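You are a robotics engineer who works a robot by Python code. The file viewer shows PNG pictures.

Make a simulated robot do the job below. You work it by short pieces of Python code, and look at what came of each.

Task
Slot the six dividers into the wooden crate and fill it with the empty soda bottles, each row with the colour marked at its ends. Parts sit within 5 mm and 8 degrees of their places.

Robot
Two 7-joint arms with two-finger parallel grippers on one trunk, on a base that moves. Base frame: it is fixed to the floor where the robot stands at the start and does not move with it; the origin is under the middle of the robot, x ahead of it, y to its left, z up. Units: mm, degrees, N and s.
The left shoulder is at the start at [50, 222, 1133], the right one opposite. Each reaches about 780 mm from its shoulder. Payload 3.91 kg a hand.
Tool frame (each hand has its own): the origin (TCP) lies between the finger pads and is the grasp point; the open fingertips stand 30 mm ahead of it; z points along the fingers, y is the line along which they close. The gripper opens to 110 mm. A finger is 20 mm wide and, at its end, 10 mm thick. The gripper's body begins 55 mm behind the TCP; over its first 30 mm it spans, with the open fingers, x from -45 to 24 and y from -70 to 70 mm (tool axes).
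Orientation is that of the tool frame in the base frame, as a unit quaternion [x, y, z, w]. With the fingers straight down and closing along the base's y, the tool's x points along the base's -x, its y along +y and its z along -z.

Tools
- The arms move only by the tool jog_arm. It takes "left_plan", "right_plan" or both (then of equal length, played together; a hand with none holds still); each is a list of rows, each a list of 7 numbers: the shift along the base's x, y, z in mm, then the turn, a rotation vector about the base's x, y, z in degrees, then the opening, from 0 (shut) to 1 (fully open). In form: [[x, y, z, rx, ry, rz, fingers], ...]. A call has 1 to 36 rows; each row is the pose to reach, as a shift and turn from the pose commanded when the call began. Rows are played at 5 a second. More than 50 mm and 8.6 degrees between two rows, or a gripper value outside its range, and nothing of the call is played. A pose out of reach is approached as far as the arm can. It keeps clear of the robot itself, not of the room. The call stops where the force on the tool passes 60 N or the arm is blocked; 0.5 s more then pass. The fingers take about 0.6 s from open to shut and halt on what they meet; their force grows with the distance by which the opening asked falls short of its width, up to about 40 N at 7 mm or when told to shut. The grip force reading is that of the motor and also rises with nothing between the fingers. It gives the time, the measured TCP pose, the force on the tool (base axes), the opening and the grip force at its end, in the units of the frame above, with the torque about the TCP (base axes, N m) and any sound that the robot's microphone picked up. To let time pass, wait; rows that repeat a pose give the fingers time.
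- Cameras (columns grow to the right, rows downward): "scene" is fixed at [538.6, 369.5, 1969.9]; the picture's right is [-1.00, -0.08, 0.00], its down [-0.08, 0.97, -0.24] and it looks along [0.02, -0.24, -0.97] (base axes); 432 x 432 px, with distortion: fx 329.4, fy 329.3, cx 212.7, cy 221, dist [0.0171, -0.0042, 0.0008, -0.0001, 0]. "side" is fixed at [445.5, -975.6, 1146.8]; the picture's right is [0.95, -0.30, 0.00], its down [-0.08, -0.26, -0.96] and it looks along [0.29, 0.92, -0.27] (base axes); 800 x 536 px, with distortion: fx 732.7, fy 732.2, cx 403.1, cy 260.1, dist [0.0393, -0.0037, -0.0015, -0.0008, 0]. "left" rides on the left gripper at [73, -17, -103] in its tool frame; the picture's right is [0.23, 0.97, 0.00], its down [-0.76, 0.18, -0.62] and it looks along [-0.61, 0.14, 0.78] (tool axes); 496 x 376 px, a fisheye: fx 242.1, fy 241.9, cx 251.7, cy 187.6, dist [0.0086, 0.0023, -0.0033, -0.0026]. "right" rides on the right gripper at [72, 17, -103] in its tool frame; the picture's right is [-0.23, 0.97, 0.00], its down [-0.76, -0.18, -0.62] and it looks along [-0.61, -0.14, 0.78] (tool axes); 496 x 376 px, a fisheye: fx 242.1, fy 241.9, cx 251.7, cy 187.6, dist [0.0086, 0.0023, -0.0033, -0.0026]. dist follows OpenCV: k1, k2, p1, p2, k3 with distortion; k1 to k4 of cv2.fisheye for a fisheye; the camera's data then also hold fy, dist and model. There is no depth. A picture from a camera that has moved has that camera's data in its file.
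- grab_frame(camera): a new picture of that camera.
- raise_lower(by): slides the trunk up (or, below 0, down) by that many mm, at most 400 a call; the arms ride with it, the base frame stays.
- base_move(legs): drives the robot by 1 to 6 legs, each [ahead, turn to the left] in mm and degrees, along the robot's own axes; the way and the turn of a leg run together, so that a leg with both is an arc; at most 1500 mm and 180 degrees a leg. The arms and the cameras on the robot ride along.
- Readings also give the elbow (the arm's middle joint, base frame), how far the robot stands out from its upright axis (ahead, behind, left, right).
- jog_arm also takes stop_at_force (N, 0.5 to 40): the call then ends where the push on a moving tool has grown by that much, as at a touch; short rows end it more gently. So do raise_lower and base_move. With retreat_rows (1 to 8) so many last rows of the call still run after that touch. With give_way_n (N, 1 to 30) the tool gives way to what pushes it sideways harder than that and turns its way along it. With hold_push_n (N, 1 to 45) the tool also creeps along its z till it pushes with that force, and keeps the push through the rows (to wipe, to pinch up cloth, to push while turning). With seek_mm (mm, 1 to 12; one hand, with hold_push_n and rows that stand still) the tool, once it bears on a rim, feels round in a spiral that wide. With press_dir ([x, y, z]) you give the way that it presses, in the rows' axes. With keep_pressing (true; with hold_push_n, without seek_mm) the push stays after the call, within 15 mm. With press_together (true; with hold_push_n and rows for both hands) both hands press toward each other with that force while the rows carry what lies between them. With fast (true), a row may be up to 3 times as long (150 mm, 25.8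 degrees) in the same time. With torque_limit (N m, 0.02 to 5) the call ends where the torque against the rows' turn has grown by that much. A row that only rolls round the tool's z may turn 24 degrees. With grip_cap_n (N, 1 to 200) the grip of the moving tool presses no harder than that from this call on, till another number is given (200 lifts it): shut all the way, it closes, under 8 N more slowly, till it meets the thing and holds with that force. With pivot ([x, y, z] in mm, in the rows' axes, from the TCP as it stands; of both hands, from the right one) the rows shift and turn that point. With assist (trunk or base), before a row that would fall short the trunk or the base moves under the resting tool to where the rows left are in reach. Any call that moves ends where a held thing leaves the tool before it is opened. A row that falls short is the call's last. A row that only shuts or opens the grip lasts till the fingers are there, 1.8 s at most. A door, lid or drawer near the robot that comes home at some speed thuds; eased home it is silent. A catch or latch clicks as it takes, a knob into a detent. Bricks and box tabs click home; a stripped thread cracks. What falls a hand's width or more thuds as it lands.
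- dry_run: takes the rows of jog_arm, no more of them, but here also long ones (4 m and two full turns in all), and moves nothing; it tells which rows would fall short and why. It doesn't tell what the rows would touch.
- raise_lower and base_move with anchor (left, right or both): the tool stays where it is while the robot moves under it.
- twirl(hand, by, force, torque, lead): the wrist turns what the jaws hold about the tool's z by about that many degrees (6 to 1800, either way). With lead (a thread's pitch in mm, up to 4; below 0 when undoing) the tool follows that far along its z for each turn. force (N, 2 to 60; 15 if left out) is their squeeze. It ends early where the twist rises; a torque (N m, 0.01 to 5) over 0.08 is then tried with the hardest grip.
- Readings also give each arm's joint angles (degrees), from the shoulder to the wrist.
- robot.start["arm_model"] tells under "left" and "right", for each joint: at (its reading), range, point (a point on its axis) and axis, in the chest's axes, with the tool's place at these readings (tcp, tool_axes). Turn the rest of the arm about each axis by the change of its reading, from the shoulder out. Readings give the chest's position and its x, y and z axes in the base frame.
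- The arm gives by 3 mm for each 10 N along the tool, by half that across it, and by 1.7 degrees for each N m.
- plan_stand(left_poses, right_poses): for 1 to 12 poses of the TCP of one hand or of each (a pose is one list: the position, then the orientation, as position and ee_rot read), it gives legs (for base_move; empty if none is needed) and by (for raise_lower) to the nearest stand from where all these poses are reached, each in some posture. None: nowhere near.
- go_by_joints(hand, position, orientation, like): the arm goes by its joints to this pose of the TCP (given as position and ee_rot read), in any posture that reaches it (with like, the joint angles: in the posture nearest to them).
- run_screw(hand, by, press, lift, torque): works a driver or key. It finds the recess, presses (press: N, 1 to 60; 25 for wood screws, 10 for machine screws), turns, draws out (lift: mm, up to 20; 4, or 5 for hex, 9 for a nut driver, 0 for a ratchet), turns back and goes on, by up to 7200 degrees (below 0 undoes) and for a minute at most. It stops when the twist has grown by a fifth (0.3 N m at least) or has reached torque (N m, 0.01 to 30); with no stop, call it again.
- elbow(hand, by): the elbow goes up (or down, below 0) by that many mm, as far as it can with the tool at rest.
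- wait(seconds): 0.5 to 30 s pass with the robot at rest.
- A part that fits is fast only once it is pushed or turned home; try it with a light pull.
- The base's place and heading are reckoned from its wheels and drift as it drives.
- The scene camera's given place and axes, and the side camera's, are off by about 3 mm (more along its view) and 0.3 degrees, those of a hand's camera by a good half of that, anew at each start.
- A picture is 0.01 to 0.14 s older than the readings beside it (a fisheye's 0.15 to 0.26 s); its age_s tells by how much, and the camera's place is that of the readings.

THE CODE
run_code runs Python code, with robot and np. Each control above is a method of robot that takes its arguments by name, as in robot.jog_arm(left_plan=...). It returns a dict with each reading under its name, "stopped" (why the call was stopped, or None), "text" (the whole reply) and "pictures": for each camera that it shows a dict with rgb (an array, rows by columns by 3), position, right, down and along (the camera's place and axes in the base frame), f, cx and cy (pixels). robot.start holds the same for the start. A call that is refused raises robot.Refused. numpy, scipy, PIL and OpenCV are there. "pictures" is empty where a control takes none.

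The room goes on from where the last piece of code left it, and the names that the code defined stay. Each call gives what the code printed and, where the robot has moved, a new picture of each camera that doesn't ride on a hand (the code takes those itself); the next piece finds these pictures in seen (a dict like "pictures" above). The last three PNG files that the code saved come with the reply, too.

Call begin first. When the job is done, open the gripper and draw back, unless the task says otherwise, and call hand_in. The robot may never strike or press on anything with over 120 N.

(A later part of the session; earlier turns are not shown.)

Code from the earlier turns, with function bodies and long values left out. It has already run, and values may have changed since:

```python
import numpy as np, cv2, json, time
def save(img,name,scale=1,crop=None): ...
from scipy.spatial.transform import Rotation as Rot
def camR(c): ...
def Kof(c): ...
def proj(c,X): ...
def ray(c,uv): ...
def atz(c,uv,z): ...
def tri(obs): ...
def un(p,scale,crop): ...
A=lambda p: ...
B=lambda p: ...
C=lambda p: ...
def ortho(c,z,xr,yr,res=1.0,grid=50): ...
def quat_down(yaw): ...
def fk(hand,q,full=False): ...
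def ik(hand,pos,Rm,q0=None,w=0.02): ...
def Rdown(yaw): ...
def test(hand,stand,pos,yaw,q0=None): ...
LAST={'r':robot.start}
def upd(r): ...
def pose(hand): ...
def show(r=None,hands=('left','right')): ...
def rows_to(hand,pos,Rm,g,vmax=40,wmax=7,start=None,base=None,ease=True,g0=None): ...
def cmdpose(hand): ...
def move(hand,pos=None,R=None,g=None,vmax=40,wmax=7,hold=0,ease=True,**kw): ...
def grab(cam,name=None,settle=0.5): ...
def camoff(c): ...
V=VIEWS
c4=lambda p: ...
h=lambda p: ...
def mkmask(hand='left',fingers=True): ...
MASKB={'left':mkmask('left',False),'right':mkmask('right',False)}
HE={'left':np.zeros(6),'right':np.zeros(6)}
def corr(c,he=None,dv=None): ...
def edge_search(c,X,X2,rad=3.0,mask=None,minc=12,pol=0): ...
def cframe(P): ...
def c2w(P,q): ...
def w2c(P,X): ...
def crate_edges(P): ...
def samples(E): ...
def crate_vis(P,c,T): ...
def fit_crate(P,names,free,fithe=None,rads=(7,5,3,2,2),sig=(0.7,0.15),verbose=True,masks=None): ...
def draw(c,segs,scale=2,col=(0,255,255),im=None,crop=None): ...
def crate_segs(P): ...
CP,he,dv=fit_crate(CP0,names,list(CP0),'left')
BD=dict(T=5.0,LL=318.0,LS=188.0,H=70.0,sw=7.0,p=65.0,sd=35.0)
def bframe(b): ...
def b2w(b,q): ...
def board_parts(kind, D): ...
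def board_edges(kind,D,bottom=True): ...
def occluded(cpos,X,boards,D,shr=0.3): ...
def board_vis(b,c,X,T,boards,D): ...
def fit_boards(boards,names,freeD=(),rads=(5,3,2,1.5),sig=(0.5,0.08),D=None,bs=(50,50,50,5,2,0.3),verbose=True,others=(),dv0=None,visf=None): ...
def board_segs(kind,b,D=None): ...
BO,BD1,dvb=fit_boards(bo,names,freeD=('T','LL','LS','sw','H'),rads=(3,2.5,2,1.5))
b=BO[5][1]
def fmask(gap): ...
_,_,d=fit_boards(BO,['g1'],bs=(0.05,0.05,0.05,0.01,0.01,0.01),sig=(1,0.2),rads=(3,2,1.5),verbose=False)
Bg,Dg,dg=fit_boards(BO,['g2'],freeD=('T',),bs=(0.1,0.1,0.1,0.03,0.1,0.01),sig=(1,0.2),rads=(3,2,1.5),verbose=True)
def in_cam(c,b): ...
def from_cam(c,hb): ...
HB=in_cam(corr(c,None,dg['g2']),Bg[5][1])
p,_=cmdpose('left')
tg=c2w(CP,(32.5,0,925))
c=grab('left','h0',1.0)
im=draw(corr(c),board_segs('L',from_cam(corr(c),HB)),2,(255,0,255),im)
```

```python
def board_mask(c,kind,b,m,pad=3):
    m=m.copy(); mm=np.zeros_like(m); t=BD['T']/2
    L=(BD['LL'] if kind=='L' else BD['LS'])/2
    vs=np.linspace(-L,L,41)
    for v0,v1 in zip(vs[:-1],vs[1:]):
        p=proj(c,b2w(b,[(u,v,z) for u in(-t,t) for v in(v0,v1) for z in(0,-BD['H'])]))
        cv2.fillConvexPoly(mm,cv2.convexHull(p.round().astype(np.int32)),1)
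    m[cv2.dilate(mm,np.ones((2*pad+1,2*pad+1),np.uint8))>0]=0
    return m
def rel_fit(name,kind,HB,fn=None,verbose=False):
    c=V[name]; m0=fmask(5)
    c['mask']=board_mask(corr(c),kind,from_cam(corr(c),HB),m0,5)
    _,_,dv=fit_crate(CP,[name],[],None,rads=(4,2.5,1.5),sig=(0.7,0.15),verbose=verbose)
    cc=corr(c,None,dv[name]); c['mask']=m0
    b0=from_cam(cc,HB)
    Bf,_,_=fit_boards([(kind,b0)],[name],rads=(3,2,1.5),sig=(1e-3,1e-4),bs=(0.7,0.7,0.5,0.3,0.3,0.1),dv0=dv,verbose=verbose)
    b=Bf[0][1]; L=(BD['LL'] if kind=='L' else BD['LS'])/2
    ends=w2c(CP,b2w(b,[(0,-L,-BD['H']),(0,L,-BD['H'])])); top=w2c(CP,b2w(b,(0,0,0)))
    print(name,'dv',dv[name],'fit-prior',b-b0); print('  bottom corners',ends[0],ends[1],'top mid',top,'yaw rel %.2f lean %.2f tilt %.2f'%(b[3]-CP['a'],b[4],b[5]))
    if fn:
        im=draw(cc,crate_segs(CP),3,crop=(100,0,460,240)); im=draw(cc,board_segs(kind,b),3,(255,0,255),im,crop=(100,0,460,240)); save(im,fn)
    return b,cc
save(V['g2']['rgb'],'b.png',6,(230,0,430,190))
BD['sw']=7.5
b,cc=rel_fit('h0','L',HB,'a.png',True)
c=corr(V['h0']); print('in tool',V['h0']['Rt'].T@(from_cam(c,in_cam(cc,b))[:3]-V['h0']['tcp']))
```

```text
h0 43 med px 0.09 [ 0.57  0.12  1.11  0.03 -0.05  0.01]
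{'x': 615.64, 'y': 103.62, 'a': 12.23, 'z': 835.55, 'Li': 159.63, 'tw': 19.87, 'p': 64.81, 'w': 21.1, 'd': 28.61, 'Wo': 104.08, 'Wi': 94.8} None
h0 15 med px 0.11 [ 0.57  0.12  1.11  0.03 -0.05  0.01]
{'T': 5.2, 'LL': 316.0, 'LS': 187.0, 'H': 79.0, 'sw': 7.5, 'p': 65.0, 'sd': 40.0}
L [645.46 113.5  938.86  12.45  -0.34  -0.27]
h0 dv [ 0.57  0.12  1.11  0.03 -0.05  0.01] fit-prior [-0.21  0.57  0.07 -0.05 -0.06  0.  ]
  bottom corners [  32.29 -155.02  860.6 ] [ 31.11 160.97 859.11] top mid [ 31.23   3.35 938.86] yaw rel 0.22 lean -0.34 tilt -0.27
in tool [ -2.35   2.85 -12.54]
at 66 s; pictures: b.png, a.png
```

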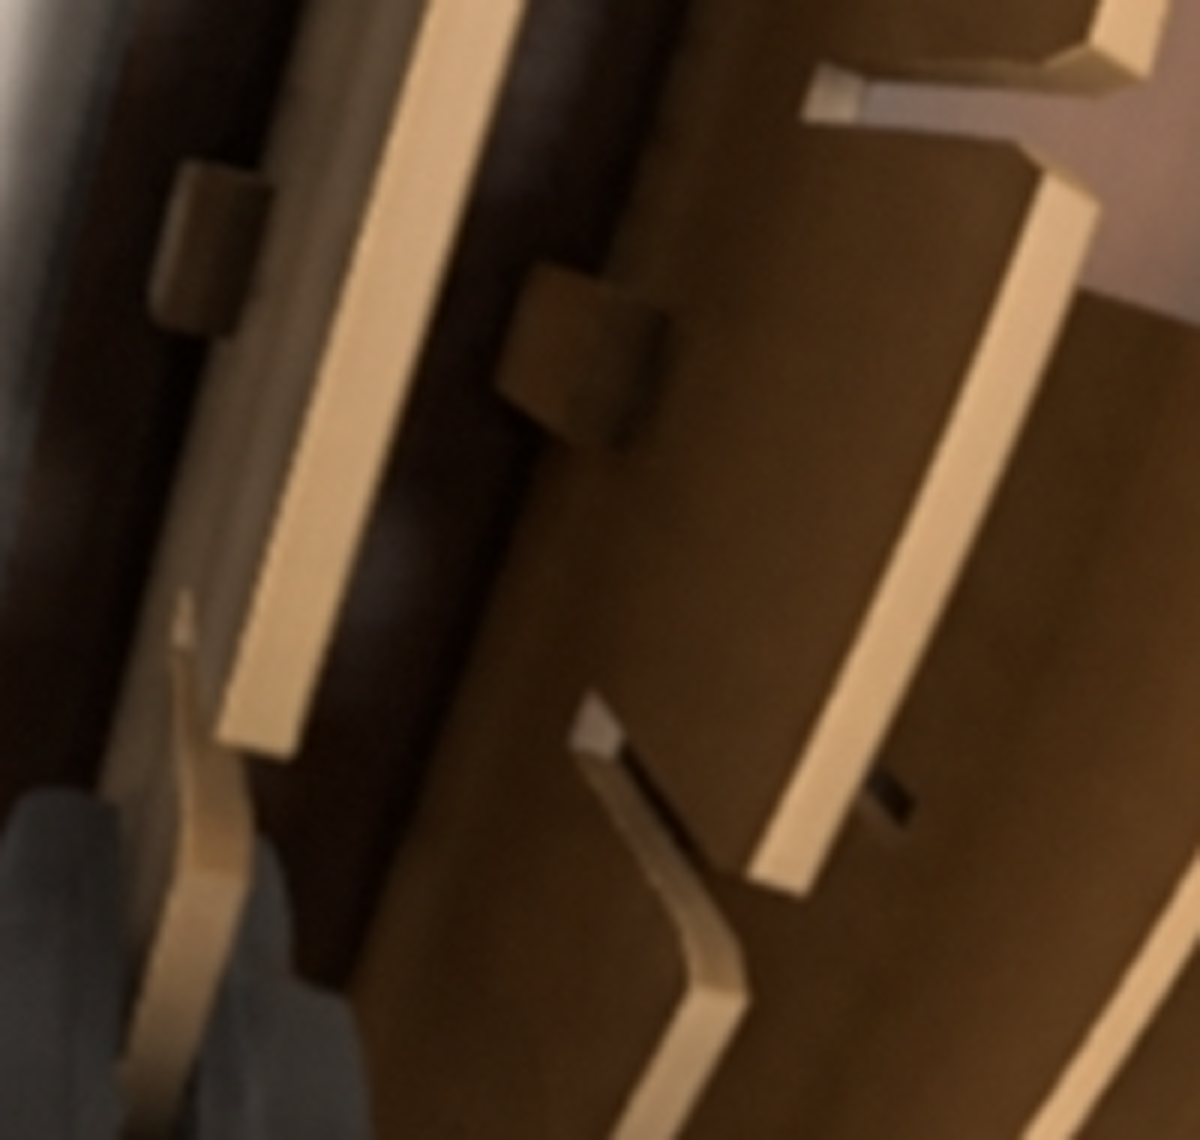

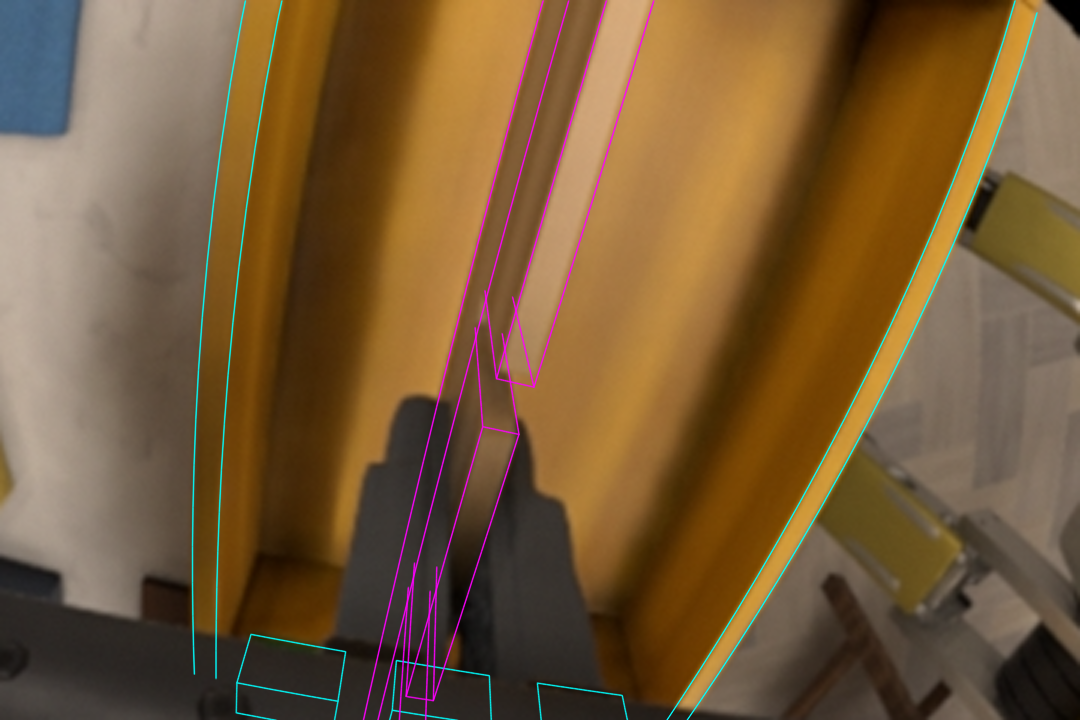

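```python
BD.update(sm=11.0,ch=4.0,sw=6.5,p=65.0)
def board_edges(kind,D,bottom=True):
    E=[];t=D['T']/2; L=(D['LL'] if kind=='L' else D['LS'])/2; H=D['H']; bx=board_parts(kind,D)
    k=(D['sm']-D['sw'])/2; n=len(bx)-1
    mouth=[(a+(k if i>0 else 0),b-(k if i<n-1 else 0)) for i,(a,b,_,_) in enumerate(bx[:-1])]
    for a,b in (mouth if kind=='L' else [(-L,L)]):
        for s in(-1,1): E.append(((s*t,a,0),(s*t,b,0),8 if kind=='L' else 20,('top',s)))
        for v in(a,b): E.append(((-t,v,0),(t,v,0),2,('tend',0)))
    for s in(-1,1):
        for e in(-1,1): E.append(((s*t,e*L,0),(s*t,e*L,-H),7,('end',s,e)))
        for i,(a,b,z0,z1) in enumerate(bx[:-1]):
            if kind=='L': z1=z1-D['ch']
            else: z0=z0+D['ch']
            if i>0: E.append(((s*t,a,z0),(s*t,a,z1),3,('slot',s,-1)))
            if i<n-1: E.append(((s*t,b,z0),(s*t,b,z1),3,('slot',s,1)))
        if bottom:
            for a,b in ([(-L,L)] if kind=='L' else mouth): E.append(((s*t,a,-H),(s*t,b,-H),24 if kind=='L' else 6,('bot',s)))
    return E
V['g0']['mask']=fmask(22)
names=['r0','r1','r2','r3','r4','r5','r6','g0','g1']
BO,BD1,dvb=fit_boards(BO,names,freeD=('T','LL','LS','sw','sm','H','p'),rads=(3,2,1.5,1.5))
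save(draw(corr(V['g1'],None,dvb['g1']),sum([board_segs(k,b,BD1) for k,b in BO[3:]],[]),6,crop=(230,0,430,190)),'a.png')
offs=np.array([camoff(c) for c in V.values()]); print(offs.mean(0),offs.std(0))
```

```text
r0 405 med px 0.11 [-0.71  0.11 -1.24  0.03  0.08  0.01]
r1 168 med px 0.11 [-0.5   0.29  0.12  0.09  0.05 -0.06]
r2 321 med px 0.11 [-0.38  0.75 -0.31  0.04  0.08 -0.03]
r3 414 med px 0.13 [-0.13 -1.09 -0.99 -0.08  0.02 -0.02]
r4 326 med px 0.13 [ 0.6   0.81  0.66  0.11 -0.13  0.1 ]
r5 195 med px 0.09 [ 0.53 -0.7   0.46 -0.06  0.02  0.04]
r6 272 med px 0.11 [ 0.23 -0.47  0.38 -0.07  0.09  0.09]
g0 299 med px 0.13 [ 0.2  -0.01 -0.55 -0.03 -0.12 -0.01]
g1 192 med px 0.15 [ 0.15  0.3   1.46 -0.03 -0.   -0.07]
{'T': 5.39, 'LL': 316.76, 'LS': 187.13, 'H': 79.13, 'sw': 6.36, 'p': 65.0, 'sd': 40.0, 'sm': 9.61, 'ch': 4.0}
S [489.94 465.03 828.6    7.69  -0.04   0.01]
S [529.46 470.26 828.54   7.61   0.04   0.03]
S [569.08 475.51 828.51   7.61   0.04   0.01]
S [608.74 480.86 828.52   7.58   0.14   0.07]
L [648.39 486.43 828.45   7.58  -0.02  -0.04]
L [688.06 491.7  828.34   7.56   0.03  -0.01]
[  72.99  -16.61 -102.76] [0.97 1.02 1.31]
at 66 s; pictures: a.png
```

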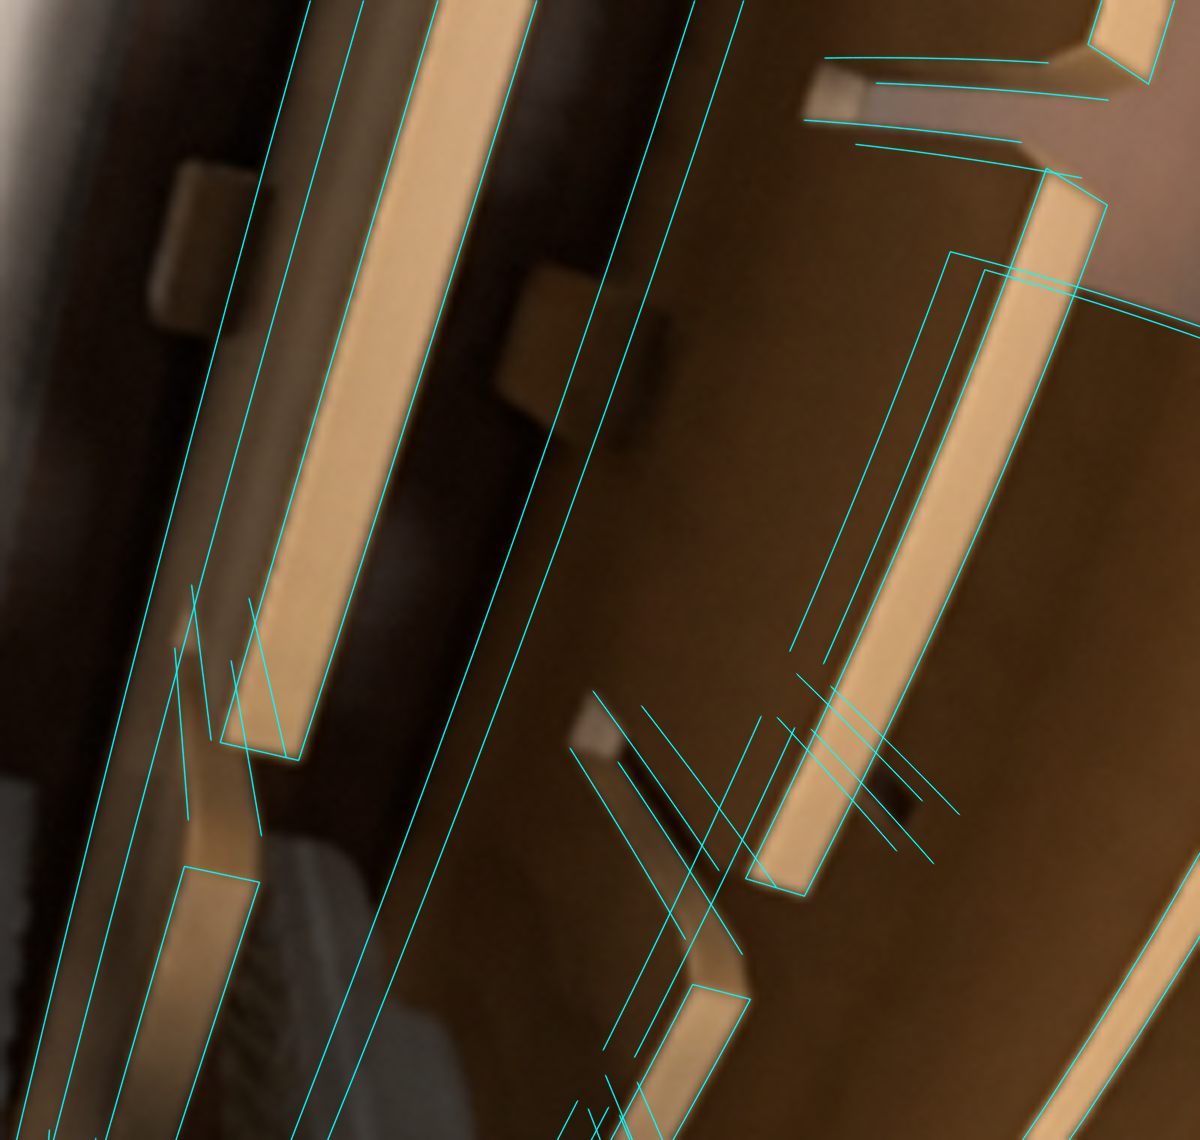

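```python
BD.update(BD1)
NOM={'left':np.array([73,-17,-103.]),'right':np.array([72,17,-103.])}
names=['c0','c1','c2','c3','c4','c5','c6','c7']
alld=dict(dv); alld.update(dvb)
Rs=Rot.from_matrix([camR(c)@c['Rt'] for c in V.values()]); RN={'left':Rs.mean().as_matrix()}
for n,d in alld.items():
    c=V[n]; diff=c['tcp']+c['Rt']@NOM['left']-c['position']
    dr=np.degrees(Rot.from_matrix((RN['left']@c['Rt'].T).T@camR(c)).as_rotvec())
    print(n,d,diff,dr)
c=V['h0'];print(c['tcp']+c['Rt']@NOM['left']-c['position'])
```

```text
c0 [ 0.44 -0.   -0.57  0.11 -0.04 -0.17] [ 0.82  0.86 -0.8 ] [ 0.03 -0.06 -0.16]
c1 [-0.26  0.06  0.17  0.07  0.1  -0.02] [0.71 0.37 0.78] [-0.03  0.07 -0.06]
c2 [ 0.22  0.02  0.67  0.   -0.03  0.03] [-0.37 -1.21  1.43] [-0.   -0.04 -0.06]
c3 [ 0.06  0.14  0.01  0.04 -0.05  0.08] [ 1.22 -0.27 -0.07] [-0.   -0.01  0.19]
c4 [-0.32 -0.45 -0.55 -0.04 -0.09  0.03] [ 1.12  0.03 -0.97] [ 0.01 -0.07  0.17]
c5 [ 0.11  0.47  0.99  0.04 -0.07  0.09] [1.84 0.03 1.4 ] [ 0.08 -0.07  0.05]
c6 [ 0.13  0.16 -0.89  0.11 -0.07  0.01] [ 0.33 -0.91 -1.21] [ 0.18 -0.02 -0.02]
c7 [-0.39 -0.42  0.16 -0.05 -0.01 -0.03] [ 1.45 -0.07 -0.06] [-0.01  0.03 -0.16]
r0 [-0.71  0.11 -1.24  0.03  0.08  0.01] [-0.04  0.5  -2.24] [-0.1  -0.01 -0.05]
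r1 [-0.5   0.29  0.12  0.09  0.05 -0.06] [0.17 1.96 0.55] [-0.11  0.01 -0.01]
r2 [-0.38  0.75 -0.31  0.04  0.08 -0.03] [ 0.58  0.6  -0.74] [-0.06  0.03  0.05]
r3 [-0.13 -1.09 -0.99 -0.08  0.02 -0.02] [ 1.5  -0.96 -0.84] [-0.1   0.08  0.04]
r4 [ 0.6   0.81  0.66  0.11 -0.13  0.1 ] [1.8  1.84 2.36] [-0.08 -0.04  0.15]
r5 [ 0.53 -0.7   0.46 -0.06  0.02  0.04] [ 0.12 -1.48  0.33] [ 0.1  -0.04  0.04]
r6 [ 0.23 -0.47  0.38 -0.07  0.09  0.09] [ 0.32 -1.78  0.43] [0.05 0.02 0.12]
g0 [ 0.2  -0.01 -0.55 -0.03 -0.12 -0.01] [ 1.12 -0.02 -1.56] [-0.06 -0.11 -0.04]
g1 [ 0.15  0.3   1.46 -0.03 -0.   -0.07] [-0.12 -0.15  2.21] [ 0.01  0.08 -0.1 ]
[ 2.41 -0.53  1.26]
at 66 s; pictures: none, as the robot has not moved
```

```python
WOFF=np.array([0.74,0,0])
def fuse(c):
    if 'raw' in c or 'hand' not in c: return c
    hnd=c['hand']; c['raw']=(np.array(c['position']),camR(c))
    c['position']=(c['position']+c['tcp']+c['Rt']@NOM[hnd]-WOFF)/2
    if hnd in RN:
        R=Rot.from_matrix([camR(c),RN[hnd]@c['Rt'].T]).mean().as_matrix(); c['right'],c['down'],c['along']=R
    return c
_grab=grab
def grab(cam,name=None,settle=0.5): return fuse(_grab(cam,name,settle))
for c in V.values(): fuse(c)
CP,he,dv=fit_crate(CP,['c0','c1','c2','c3','c4','c5','c6','c7'],list(CP),'left',rads=(2,),sig=(0.5,0.08)); HE['left']=he
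BO,BD1,dvb=fit_boards(BO,['r0','r1','r2','r3','r4','r5','r6','g0','g1'],rads=(1.5,),sig=(0.5,0.08))
Bg,Dg,dg=fit_boards(BO,['g2'],bs=(0.15,0.15,0.05,0.03,0.1,0.01),sig=(1,0.2),rads=(2,1.5),verbose=False)
HB=in_cam(corr(V['g2'],None,dg['g2']),Bg[5][1])
b,cc=rel_fit('h0','L',HB)
def correct(b,u,v,yawrel,z=None,hand='left',gain=1.0,**kw):
    # bring the board's top middle to crate (u,v), square and upright
    o,R=bframe(b); tgt=c2w(CP,(u,v,o[2] if z is None else z)); Rt=Rot.from_euler('z',CP['a']+yawrel,degrees=True).as_matrix()
    dR=Rot.from_rotvec(Rot.from_matrix(Rt@R.T).as_rotvec()*gain).as_matrix(); p,Rc=cmdpose(hand)
    pn=tgt+dR@(p-o)
    print('  corr',pn-p,np.degrees(Rot.from_matrix(dR).as_rotvec()))
    return move(hand,pn,dR@Rc,**kw)
correct(b,32.5,0,0,z=835.5+79+5,vmax=8)
c=grab('left','h1',1.0); b,cc=rel_fit('h1','L',HB,'a.png'); show(hands=['left'])
```

```text
c0 187 med px 0.10 [ 0.39 -0.12 -0.19  0.04 -0.03 -0.1 ]
c1 171 med px 0.14 [-0.26  0.05 -0.12  0.04  0.05 -0.01]
c2 49 med px 0.11 [ 0.46  0.15  0.08  0.01 -0.05  0.03]
c3 88 med px 0.10 [ 0.01  0.23  0.07  0.03 -0.01  0.  ]
c4 89 med px 0.09 [-0.3  -0.51 -0.11 -0.04 -0.   -0.03]
c5 92 med px 0.10 [-0.24  0.33  0.32  0.01 -0.    0.05]
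c6 102 med px 0.09 [ 0.52  0.47 -0.29  0.04 -0.05  0.02]
c7 132 med px 0.15 [-0.57 -0.61  0.23 -0.05  0.01  0.04]
{'x': 615.7, 'y': 103.29, 'a': 12.19, 'z': 835.38, 'Li': 159.8, 'tw': 19.89, 'p': 64.9, 'w': 21.13, 'd': 28.64, 'Wo': 104.19, 'Wi': 94.9} [0.73 0.5  0.38 0.21 0.01 0.02]
r0 399 med px 0.10 [-0.39  0.05 -0.27  0.03  0.03  0.04]
r1 168 med px 0.12 [-0.19 -0.11  0.    0.05  0.05 -0.09]
r2 314 med px 0.12 [-0.22  0.4   0.04  0.03  0.05 -0.04]
r3 405 med px 0.13 [-0.52 -0.67 -0.61 -0.03  0.02 -0.03]
r4 345 med px 0.15 [ 0.08  0.17 -0.29  0.07 -0.06  0.04]
r5 200 med px 0.09 [ 0.71 -0.26  0.32 -0.05  0.03  0.04]
r6 288 med px 0.11 [ 0.34  0.24  0.08 -0.06  0.09  0.05]
g0 298 med px 0.13 [-0.16 -0.05  0.32 -0.01 -0.08  0.02]
g1 172 med px 0.15 [ 0.35  0.23  0.43 -0.04 -0.07 -0.05]
{'T': 5.39, 'LL': 316.76, 'LS': 187.13, 'H': 79.13, 'sw': 6.36, 'p': 65.0, 'sd': 40.0, 'sm': 9.61, 'ch': 4.0}
S [489.96 464.92 828.61   7.66   0.03   0.01]
S [529.46 470.12 828.55   7.59   0.04   0.04]
S [569.09 475.42 828.52   7.6    0.04  -0.02]
S [608.77 480.7  828.57   7.57   0.16   0.04]
L [648.43 486.21 828.51   7.55  -0.03  -0.09]
L [688.1  491.53 828.36   7.54  -0.05  -0.03]
h0 dv [ 0.1   0.02  0.38 -0.01 -0.02  0.01] fit-prior [-0.19  0.16  0.03 -0.12 -0.1  -0.01]
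  bottom corners [  32.07 -155.81  860.99] [ 31.73 160.95 859.44] top mid [ 31.67   2.96 939.35] yaw rel 0.06 lean -0.16 tilt -0.28
  corr [  1.37  -2.66 -19.86] [ 0.24  0.22 -0.06]
h1 dv [ 0.07  0.02  0.62 -0.04 -0.01 -0.1 ] fit-prior [-0.19  0.26  0.05 -0.12 -0.1  -0.01]
  bottom corners [  33.06 -158.59  839.51] [ 32.68 158.17 840.99] top mid [ 32.49  -0.58 919.38] yaw rel 0.07 lean -0.28 tilt 0.27
left [648.8, 108.7, 904.3] ypr [102.4  -0.3  -0.2] F [0.6, 0.6, -0.4] T [-0.03, -0.02, 0.0] gap 4.3 40.1 q [97.9, 16.0, -109.7, 93.9, -83.4, 72.5, -9.2]
  t 67.7 stopped None base [226.2, 27.1, 6.8] chest [227.7, 31.1, 1148.3] {}
at 68 s; pictures: scene, side, a.png
```

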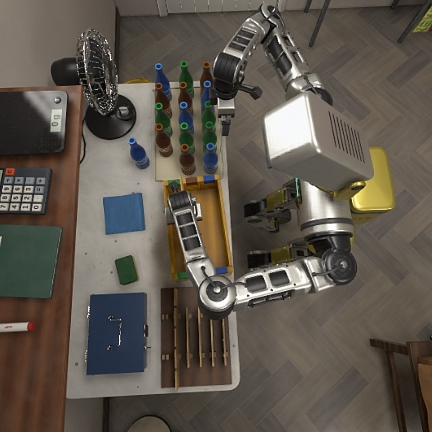

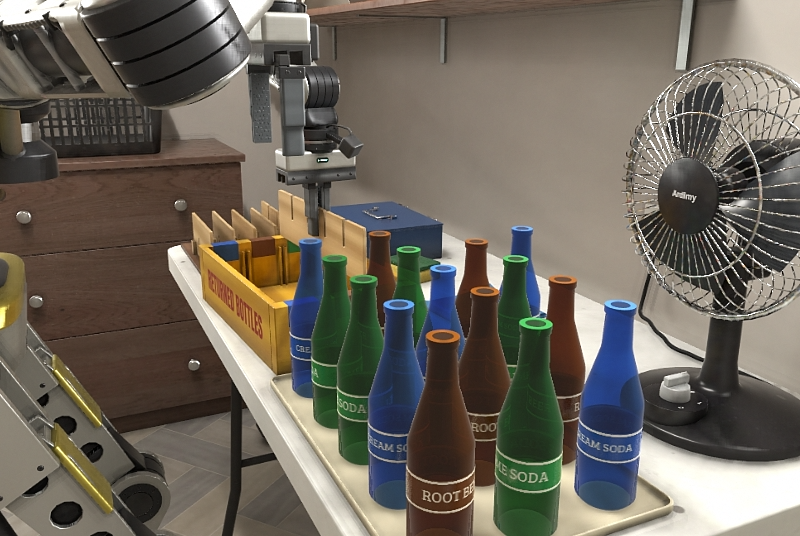

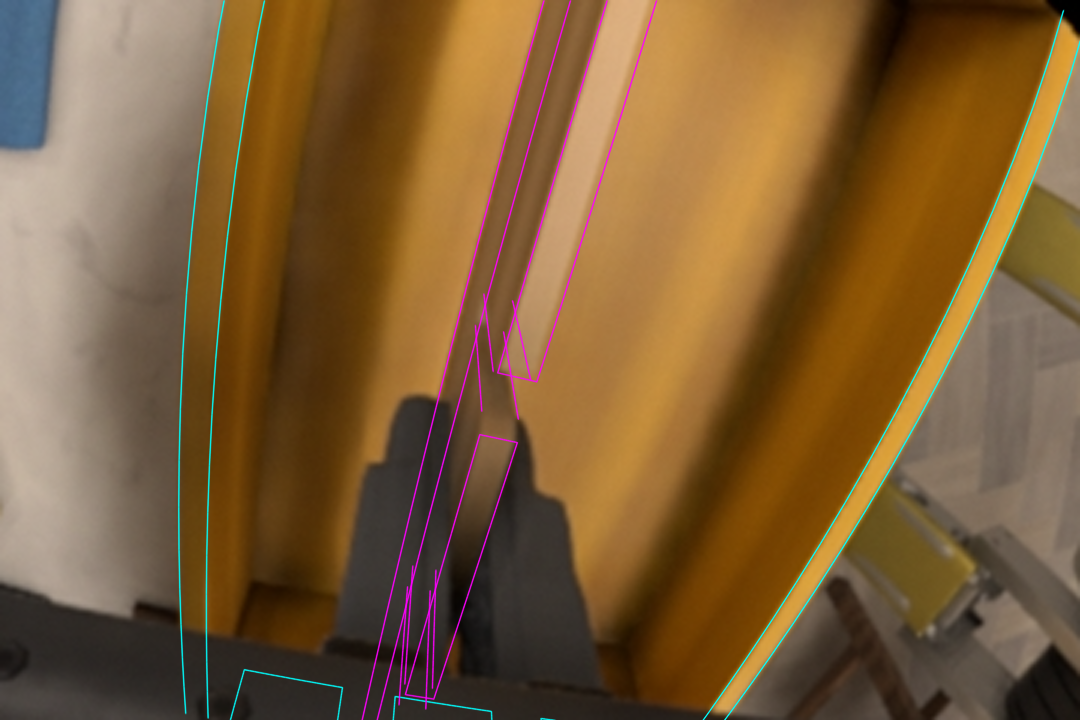

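```python
p,_=cmdpose('left')
move('left',p+[-0.3,0.3,-13],vmax=2.5,ease=False,stop_at_force=4); show(hands=['left'])
c=grab('left','h2',0.6); b,cc=rel_fit('h2','L',HB,'a.png')
```

```text
left [649.2, 107.9, 891.7] ypr [102.3  -0.3  -0. ] F [-0.4, 0.4, -0.8] T [-0.01, -0.03, -0.03] gap 4.3 40.0 q [96.6, 15.6, -110.5, 93.5, -84.6, 71.4, -8.8]
  t 69.3 stopped None base [226.2, 27.1, 6.8] chest [227.7, 31.2, 1148.3] {}
h2 dv [-0.22 -0.05 -0.06  0.01 -0.04 -0.12] fit-prior [-0.06  0.03  0.   -0.03  0.   -0.  ]
  bottom corners [  31.88 -159.3   826.21] [ 31.87 157.45 828.34] top mid [ 31.66  -1.45 906.4 ] yaw rel 0.00 lean -0.16 tilt 0.38
at 70 s; pictures: scene, side, a.png
```

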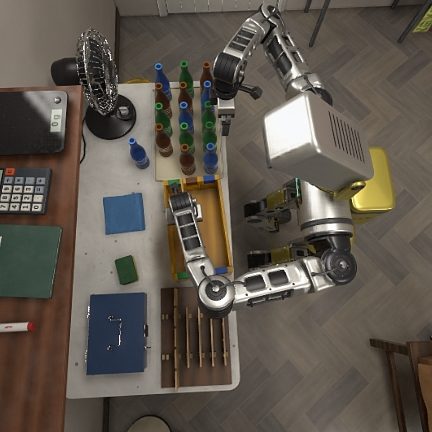

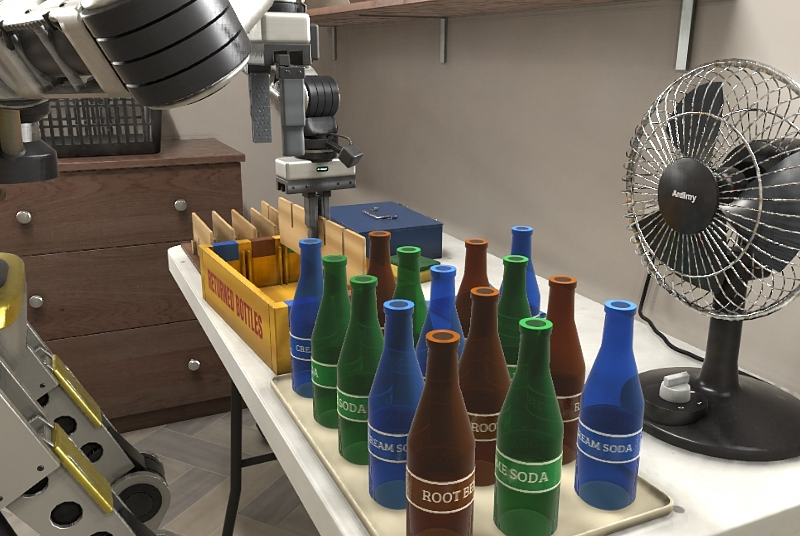

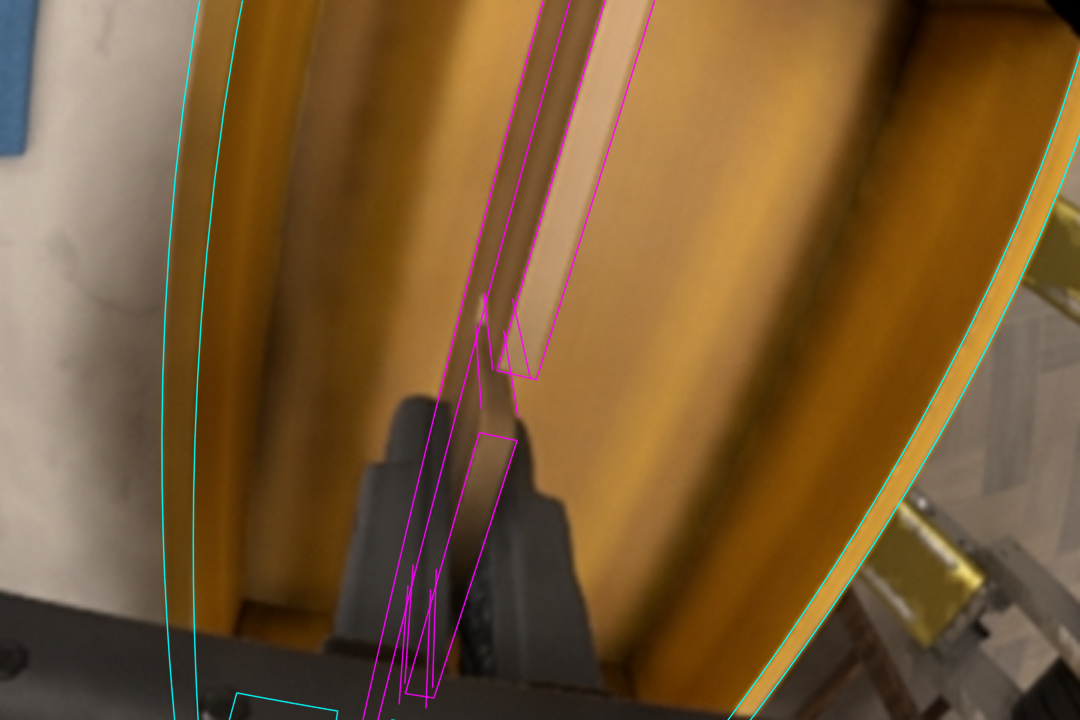

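```python
def cshift(du,dv_,dz): return np.array([du,dv_,dz])@cframe(CP)[1]
p,R=cmdpose('left')
dR=Rot.from_rotvec(np.radians(cshift(-0.25,0,0))).as_matrix()
move('left',p+cshift(0.4,1.0,0),dR@R)
p,_=cmdpose('left')
move('left',p+[0,0,-22],vmax=2,ease=False,stop_at_force=3); show(hands=['left'])
c=grab('left','h3',0.6); b,cc=rel_fit('h3','L',HB,'a.png'); show(hands=['left'])
```

```text
left [649.1, 107.7, 871.0] ypr [102.2   0.1   0.3] F [-0.8, 0.2, -0.9] T [-0.03, 0.03, -0.14] gap 4.3 39.7 q [94.1, 15.4, -111.6, 92.4, -86.5, 69.3, -9.3]
  t 72.9 stopped None base [226.2, 27.1, 6.8] chest [227.6, 31.1, 1148.3] {}
h3 dv [-0.37 -0.08 -0.04 -0.02 -0.03 -0.09] fit-prior [ 0.01  0.09 -0.02 -0.17 -0.   -0.01]
  bottom corners [  31.88 -159.28  806.  ] [ 33.05 157.47 805.15] top mid [ 32.37  -0.69 884.7 ] yaw rel -0.21 lean -0.07 tilt -0.15
left [649.0, 107.6, 870.7] ypr [102.2   0.2   0. ] F [-0.5, -0.3, -1.0] T [-0.01, 0.01, -0.09] gap 4.3 39.6 q [94.1, 15.4, -111.7, 92.6, -86.6, 69.1, -9.1]
  t 73.5 stopped None base [226.2, 27.1, 6.8] chest [227.7, 31.1, 1148.3] {}
at 73 s; pictures: scene, side, a.png
```

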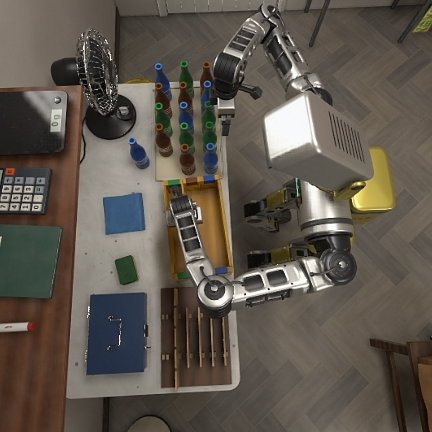

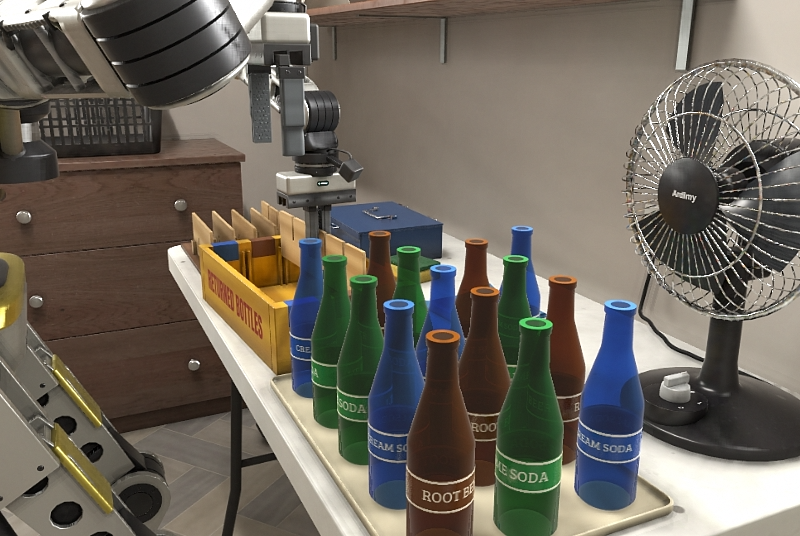

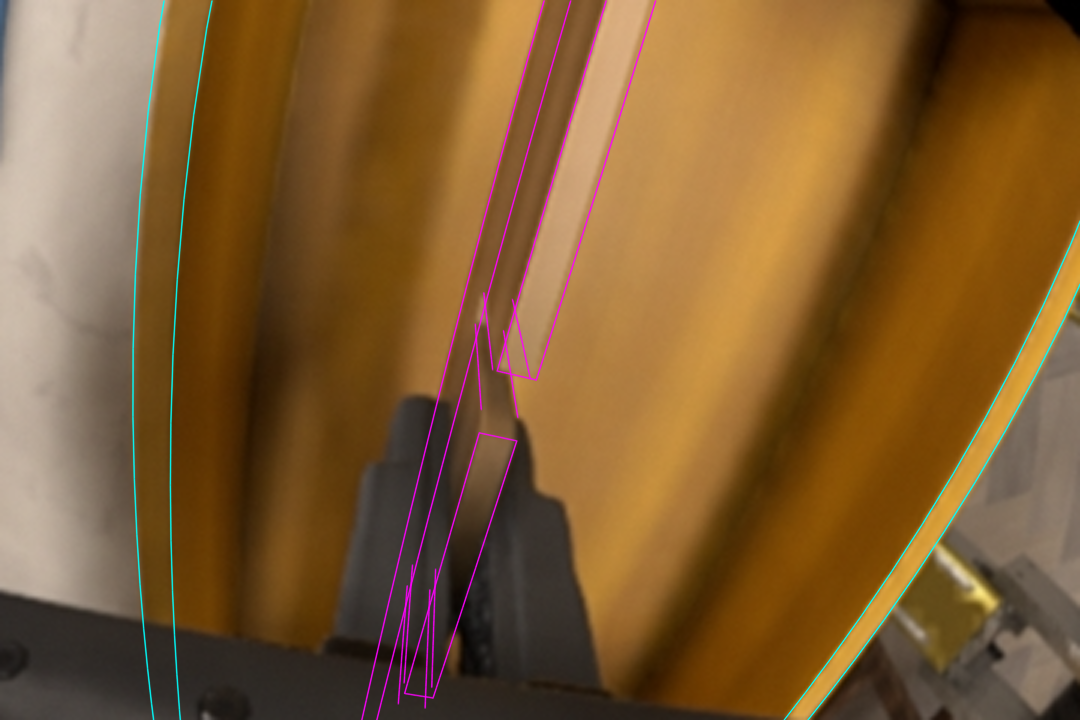

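```python
p,R=cmdpose('left')
move('left',p+[0,0,-42],Rot.from_euler('z',-0.12,degrees=True).as_matrix()@R,vmax=4,ease=False,stop_at_force=6); show(hands=['left'])
if not LAST['r']['stopped']:
    p,R=cmdpose('left')
    move('left',p+[0,0,-16],vmax=1.2,ease=False,stop_at_force=5); show(hands=['left'])
c=grab('left','h4',0.6); b,cc=rel_fit('h4','L',HB,'a.png'); show(hands=['left'])
```

```text
left [648.6, 110.8, 827.2] ypr [102.3   0.1   0.1] F [-0.5, 0.1, -1.1] T [0.01, 0.03, -0.03] gap 4.3 39.8 q [89.5, 14.2, -114.1, 89.7, -90.3, 65.6, -9.1]
  t 76.0 stopped None base [226.2, 27.1, 6.8] chest [227.8, 31.2, 1148.3] {}
!! left stopped: stopped in row 14 (left hand): the force on the tool changed by as much as was asked; the commanded pose now lies on the row's line, as far along as the tool got at [648.5 108.5 813.9] aim [648.66 109.21 812.14] F [0.2, -1.5, 0.1]
left [648.5, 108.5, 813.9] ypr [102.3   0.    0. ] F [0.2, -1.5, 0.1] T [0.08, 0.0, -0.08] gap 4.3 40.0 q [88.0, 13.3, -114.7, 88.3, -91.3, 64.8, -9.2]
  t 79.4 stopped stopped in row 14 (left hand): the force on the tool changed by as much as was asked; the commanded pose now lies on the row's line, as far along as the tool got base [226.2, 27.1, 6.8] chest [227.7, 31.1, 1148.3] {}
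h4 dv [ 0.36  0.08  0.63  0.03 -0.05 -0.04] fit-prior [ 0.2   0.01 -0.23  0.03  0.69  0.  ]
  bottom corners [  32.26 -159.24  750.9 ] [ 32.05 157.52 750.98] top mid [ 33.08  -0.88 830.07] yaw rel 0.04 lean 0.66 tilt 0.02
left [648.7, 108.6, 813.9] ypr [102.2   0.1   0.1] F [-2.2, -0.4, -0.4] T [0.09, 0.05, -0.07] gap 4.3 39.7 q [88.0, 13.3, -114.7, 88.2, -91.2, 64.8, -9.4]
  t 80.0 stopped None base [226.2, 27.1, 6.8] chest [227.5, 31.1, 1148.3] {}
at 80 s; pictures: scene, side, a.png
```

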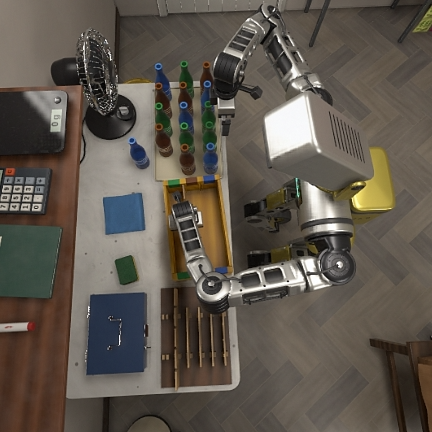

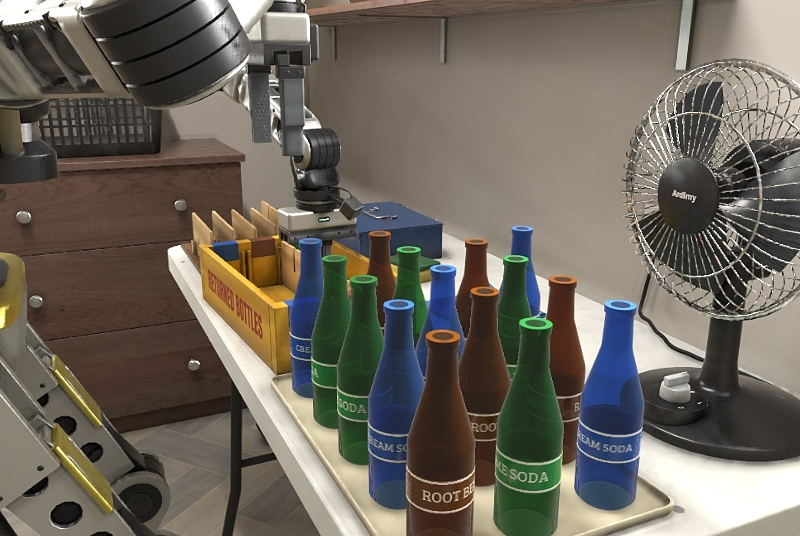

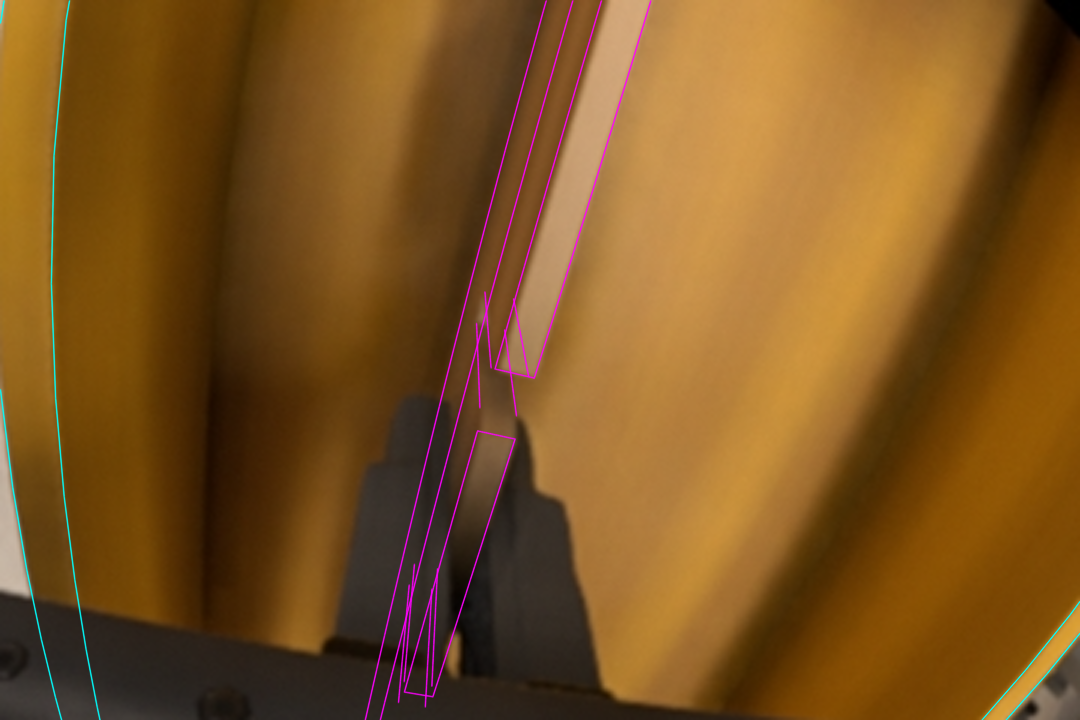

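```python
move('left',g=22/110,hold=3)
p,_=cmdpose('left')
move('left',p+[0,0,70],90+CP['a'],vmax=20)
move('left',c2w(CP,(0,0,985)),CP['a']); c=grab('left','k0',1.0); c['mask']=fmask(22)
CPn,_,d=fit_crate(CP,['k0'],['x','y','a'],None,rads=(3,2),sig=(0.5,0.08))
save(c['rgb'],'a.png',3,(50,0,480,220)); show(hands=['left'])
```

```text
k0 182 med px 0.12 [ 0.    0.   -0.05  0.02  0.03 -0.  ]
{'x': 615.01, 'y': 102.84, 'a': 12.23, 'z': 835.38, 'Li': 159.8, 'tw': 19.89, 'p': 64.9, 'w': 21.13, 'd': 28.64, 'Wo': 104.19, 'Wi': 94.9} None
left [615.9, 102.9, 986.5] ypr [12.3 -0.1  0.1] F [0.5, -0.5, 0.0] T [-0.03, 0.0, -0.02] gap 22.3 0.1 q [102.7, 19.8, -99.0, 102.5, -79.5, 83.1, -93.7]
  t 86.6 stopped None base [226.2, 27.1, 6.8] chest [227.7, 31.1, 1148.7] {}
at 87 s; pictures: scene, side, a.png
```

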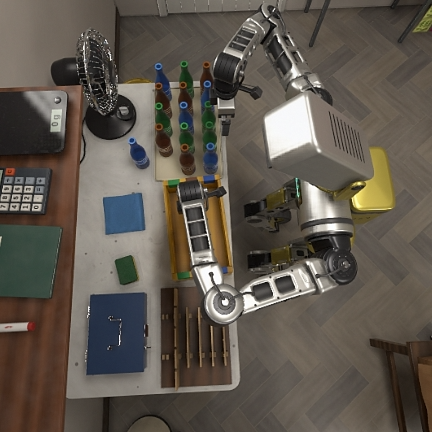

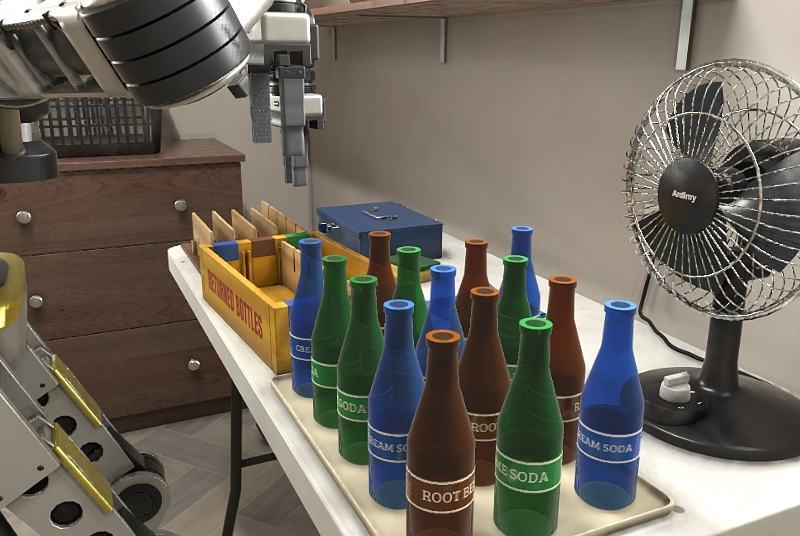

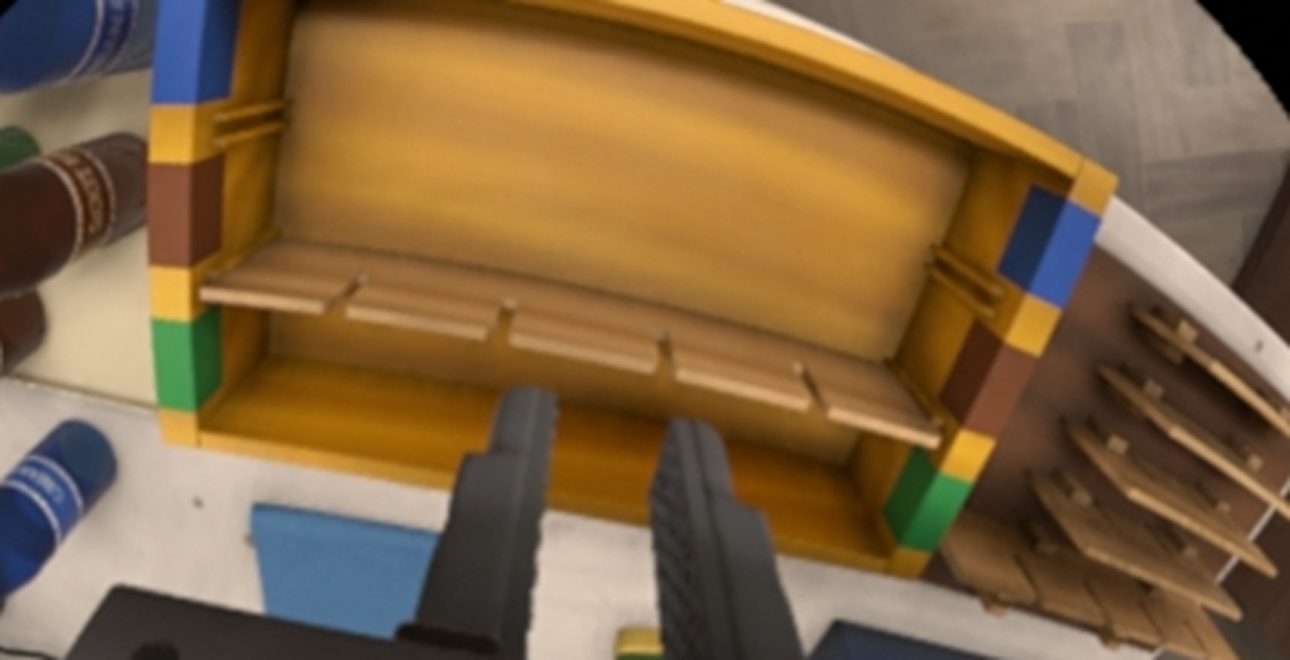

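```python
def crate_board(u,v,yawrel,z=830): return np.r_[c2w(CP,(u,v,z)),CP['a']+yawrel,0,0]
def in_crate_vis(c,X):
    # drop points hidden by the crate's walls
    q=w2c(CP,c['position']); x=w2c(CP,X); t=(CP['z']-q[2])/(x[:,2]-q[2]); r=q+(x-q)*t[:,None]
    return (x[:,2]>CP['z'])|((np.abs(r[:,0])<CP['Wi']-1)&(np.abs(r[:,1])<CP['Li']-1))
def check_crate(names,boards,rads=(3,2,1.5),fn=None,crop=(50,0,480,220)):
    _,_,d=fit_crate(CP,names,[],None,rads=(4,2.5,1.5),sig=(0.7,0.1),verbose=False)
    Bf,_,_=fit_boards(boards,names,rads=rads,sig=(1e-3,1e-4),bs=(3,3,3,1,1,0.3),dv0=d,verbose=False,visf=in_crate_vis)
    for k,b in Bf: print(k,'crate pos',w2c(CP,b[:3]),'yaw %.2f lean %.2f tilt %.2f'%(b[3]-CP['a'],b[4],b[5]))
    print('dv',d)
    if fn:
        cc=corr(V[names[0]],None,d[names[0]]); save(draw(cc,sum([board_segs(k,b) for k,b in Bf],[]),3,(255,0,255),crop=crop),fn)
    return Bf
INS=check_crate(['k0'],[('L',crate_board(32.5,0,0))])
def pick_board(i,name):
    kind,b=BO[i]
    p,_=cmdpose('left')
    if p[2]<900: move('left',(p[0],p[1],900))
    move('left',(b[0],b[1],885),90+b[3],g=22/110,hold=1)
    move('left',(b[0],b[1],813),vmax=10,stop_at_force=6)
    assert not LAST['r']['stopped']
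    c=grab('left',name+'a',0.8); c['mask']=fmask(22)
    rest=[BO[j] for j in RACK]
    _,_,d=fit_boards(rest,[name+'a'],bs=(0.1,0.1,0.05,0.01,0.05,0.01),sig=(1,0.2),rads=(3,2,1.5),verbose=False); print(d)
    move('left',g=0,hold=5); show(hands=['left'])
    c=grab('left',name+'b',0.5); c['mask']=fmask(5)
    Bg,Dg,dg=fit_boards(rest,[name+'b'],bs=(0.15,0.15,0.05,0.03,0.1,0.01),sig=(1,0.2),rads=(3,2,1.5),verbose=False); print(dg)
    cc=corr(c,None,dg[name+'b']); bb=Bg[RACK.index(i)][1]
    save(draw(cc,sum([board_segs(k,b) for k,b in Bg],[]),3,crop=(100,0,460,240)),'b.png')
    hb=in_cam(cc,bb); print('HB',hb[0],Rot.from_matrix(hb[1]).as_rotvec()*57.3,'first',HB[0],Rot.from_matrix(HB[1]).as_rotvec()*57.3)
    return hb
RACK=[0,1,2,3,4]
HB2=pick_board(4,'p4')
```

```text
L crate pos [ 33.44  -1.14 829.69] yaw -0.11 lean 0.39 tilt -0.27
dv {'k0': array([ 0.6 ,  0.31, -0.1 ,  0.05,  0.01, -0.03])}
{'p4a': array([ 0.21,  1.21, -0.13, -0.11,  0.11,  0.11])}
left [647.7, 486.2, 813.6] ypr [97.4  0.   0. ] F [0.7, 0.2, 0.7] T [0.01, 0.01, 0.05] gap 4.5 40.5 q [86.5, 58.5, -113.1, 77.9, -86.2, 64.0, -70.9]
  t 95.7 stopped None base [226.2, 27.1, 6.8] chest [227.7, 31.1, 1148.3] {}
{'p4b': array([ 1.69,  1.27, -0.  , -0.04,  0.03,  0.09])}
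HB [ -0.22   1.68 115.04] [-18.81 164.78  58.1 ] first [ -0.58   3.32 116.2 ] [-18.92 164.71  57.91]
at 96 s; pictures: scene, side, b.png
```

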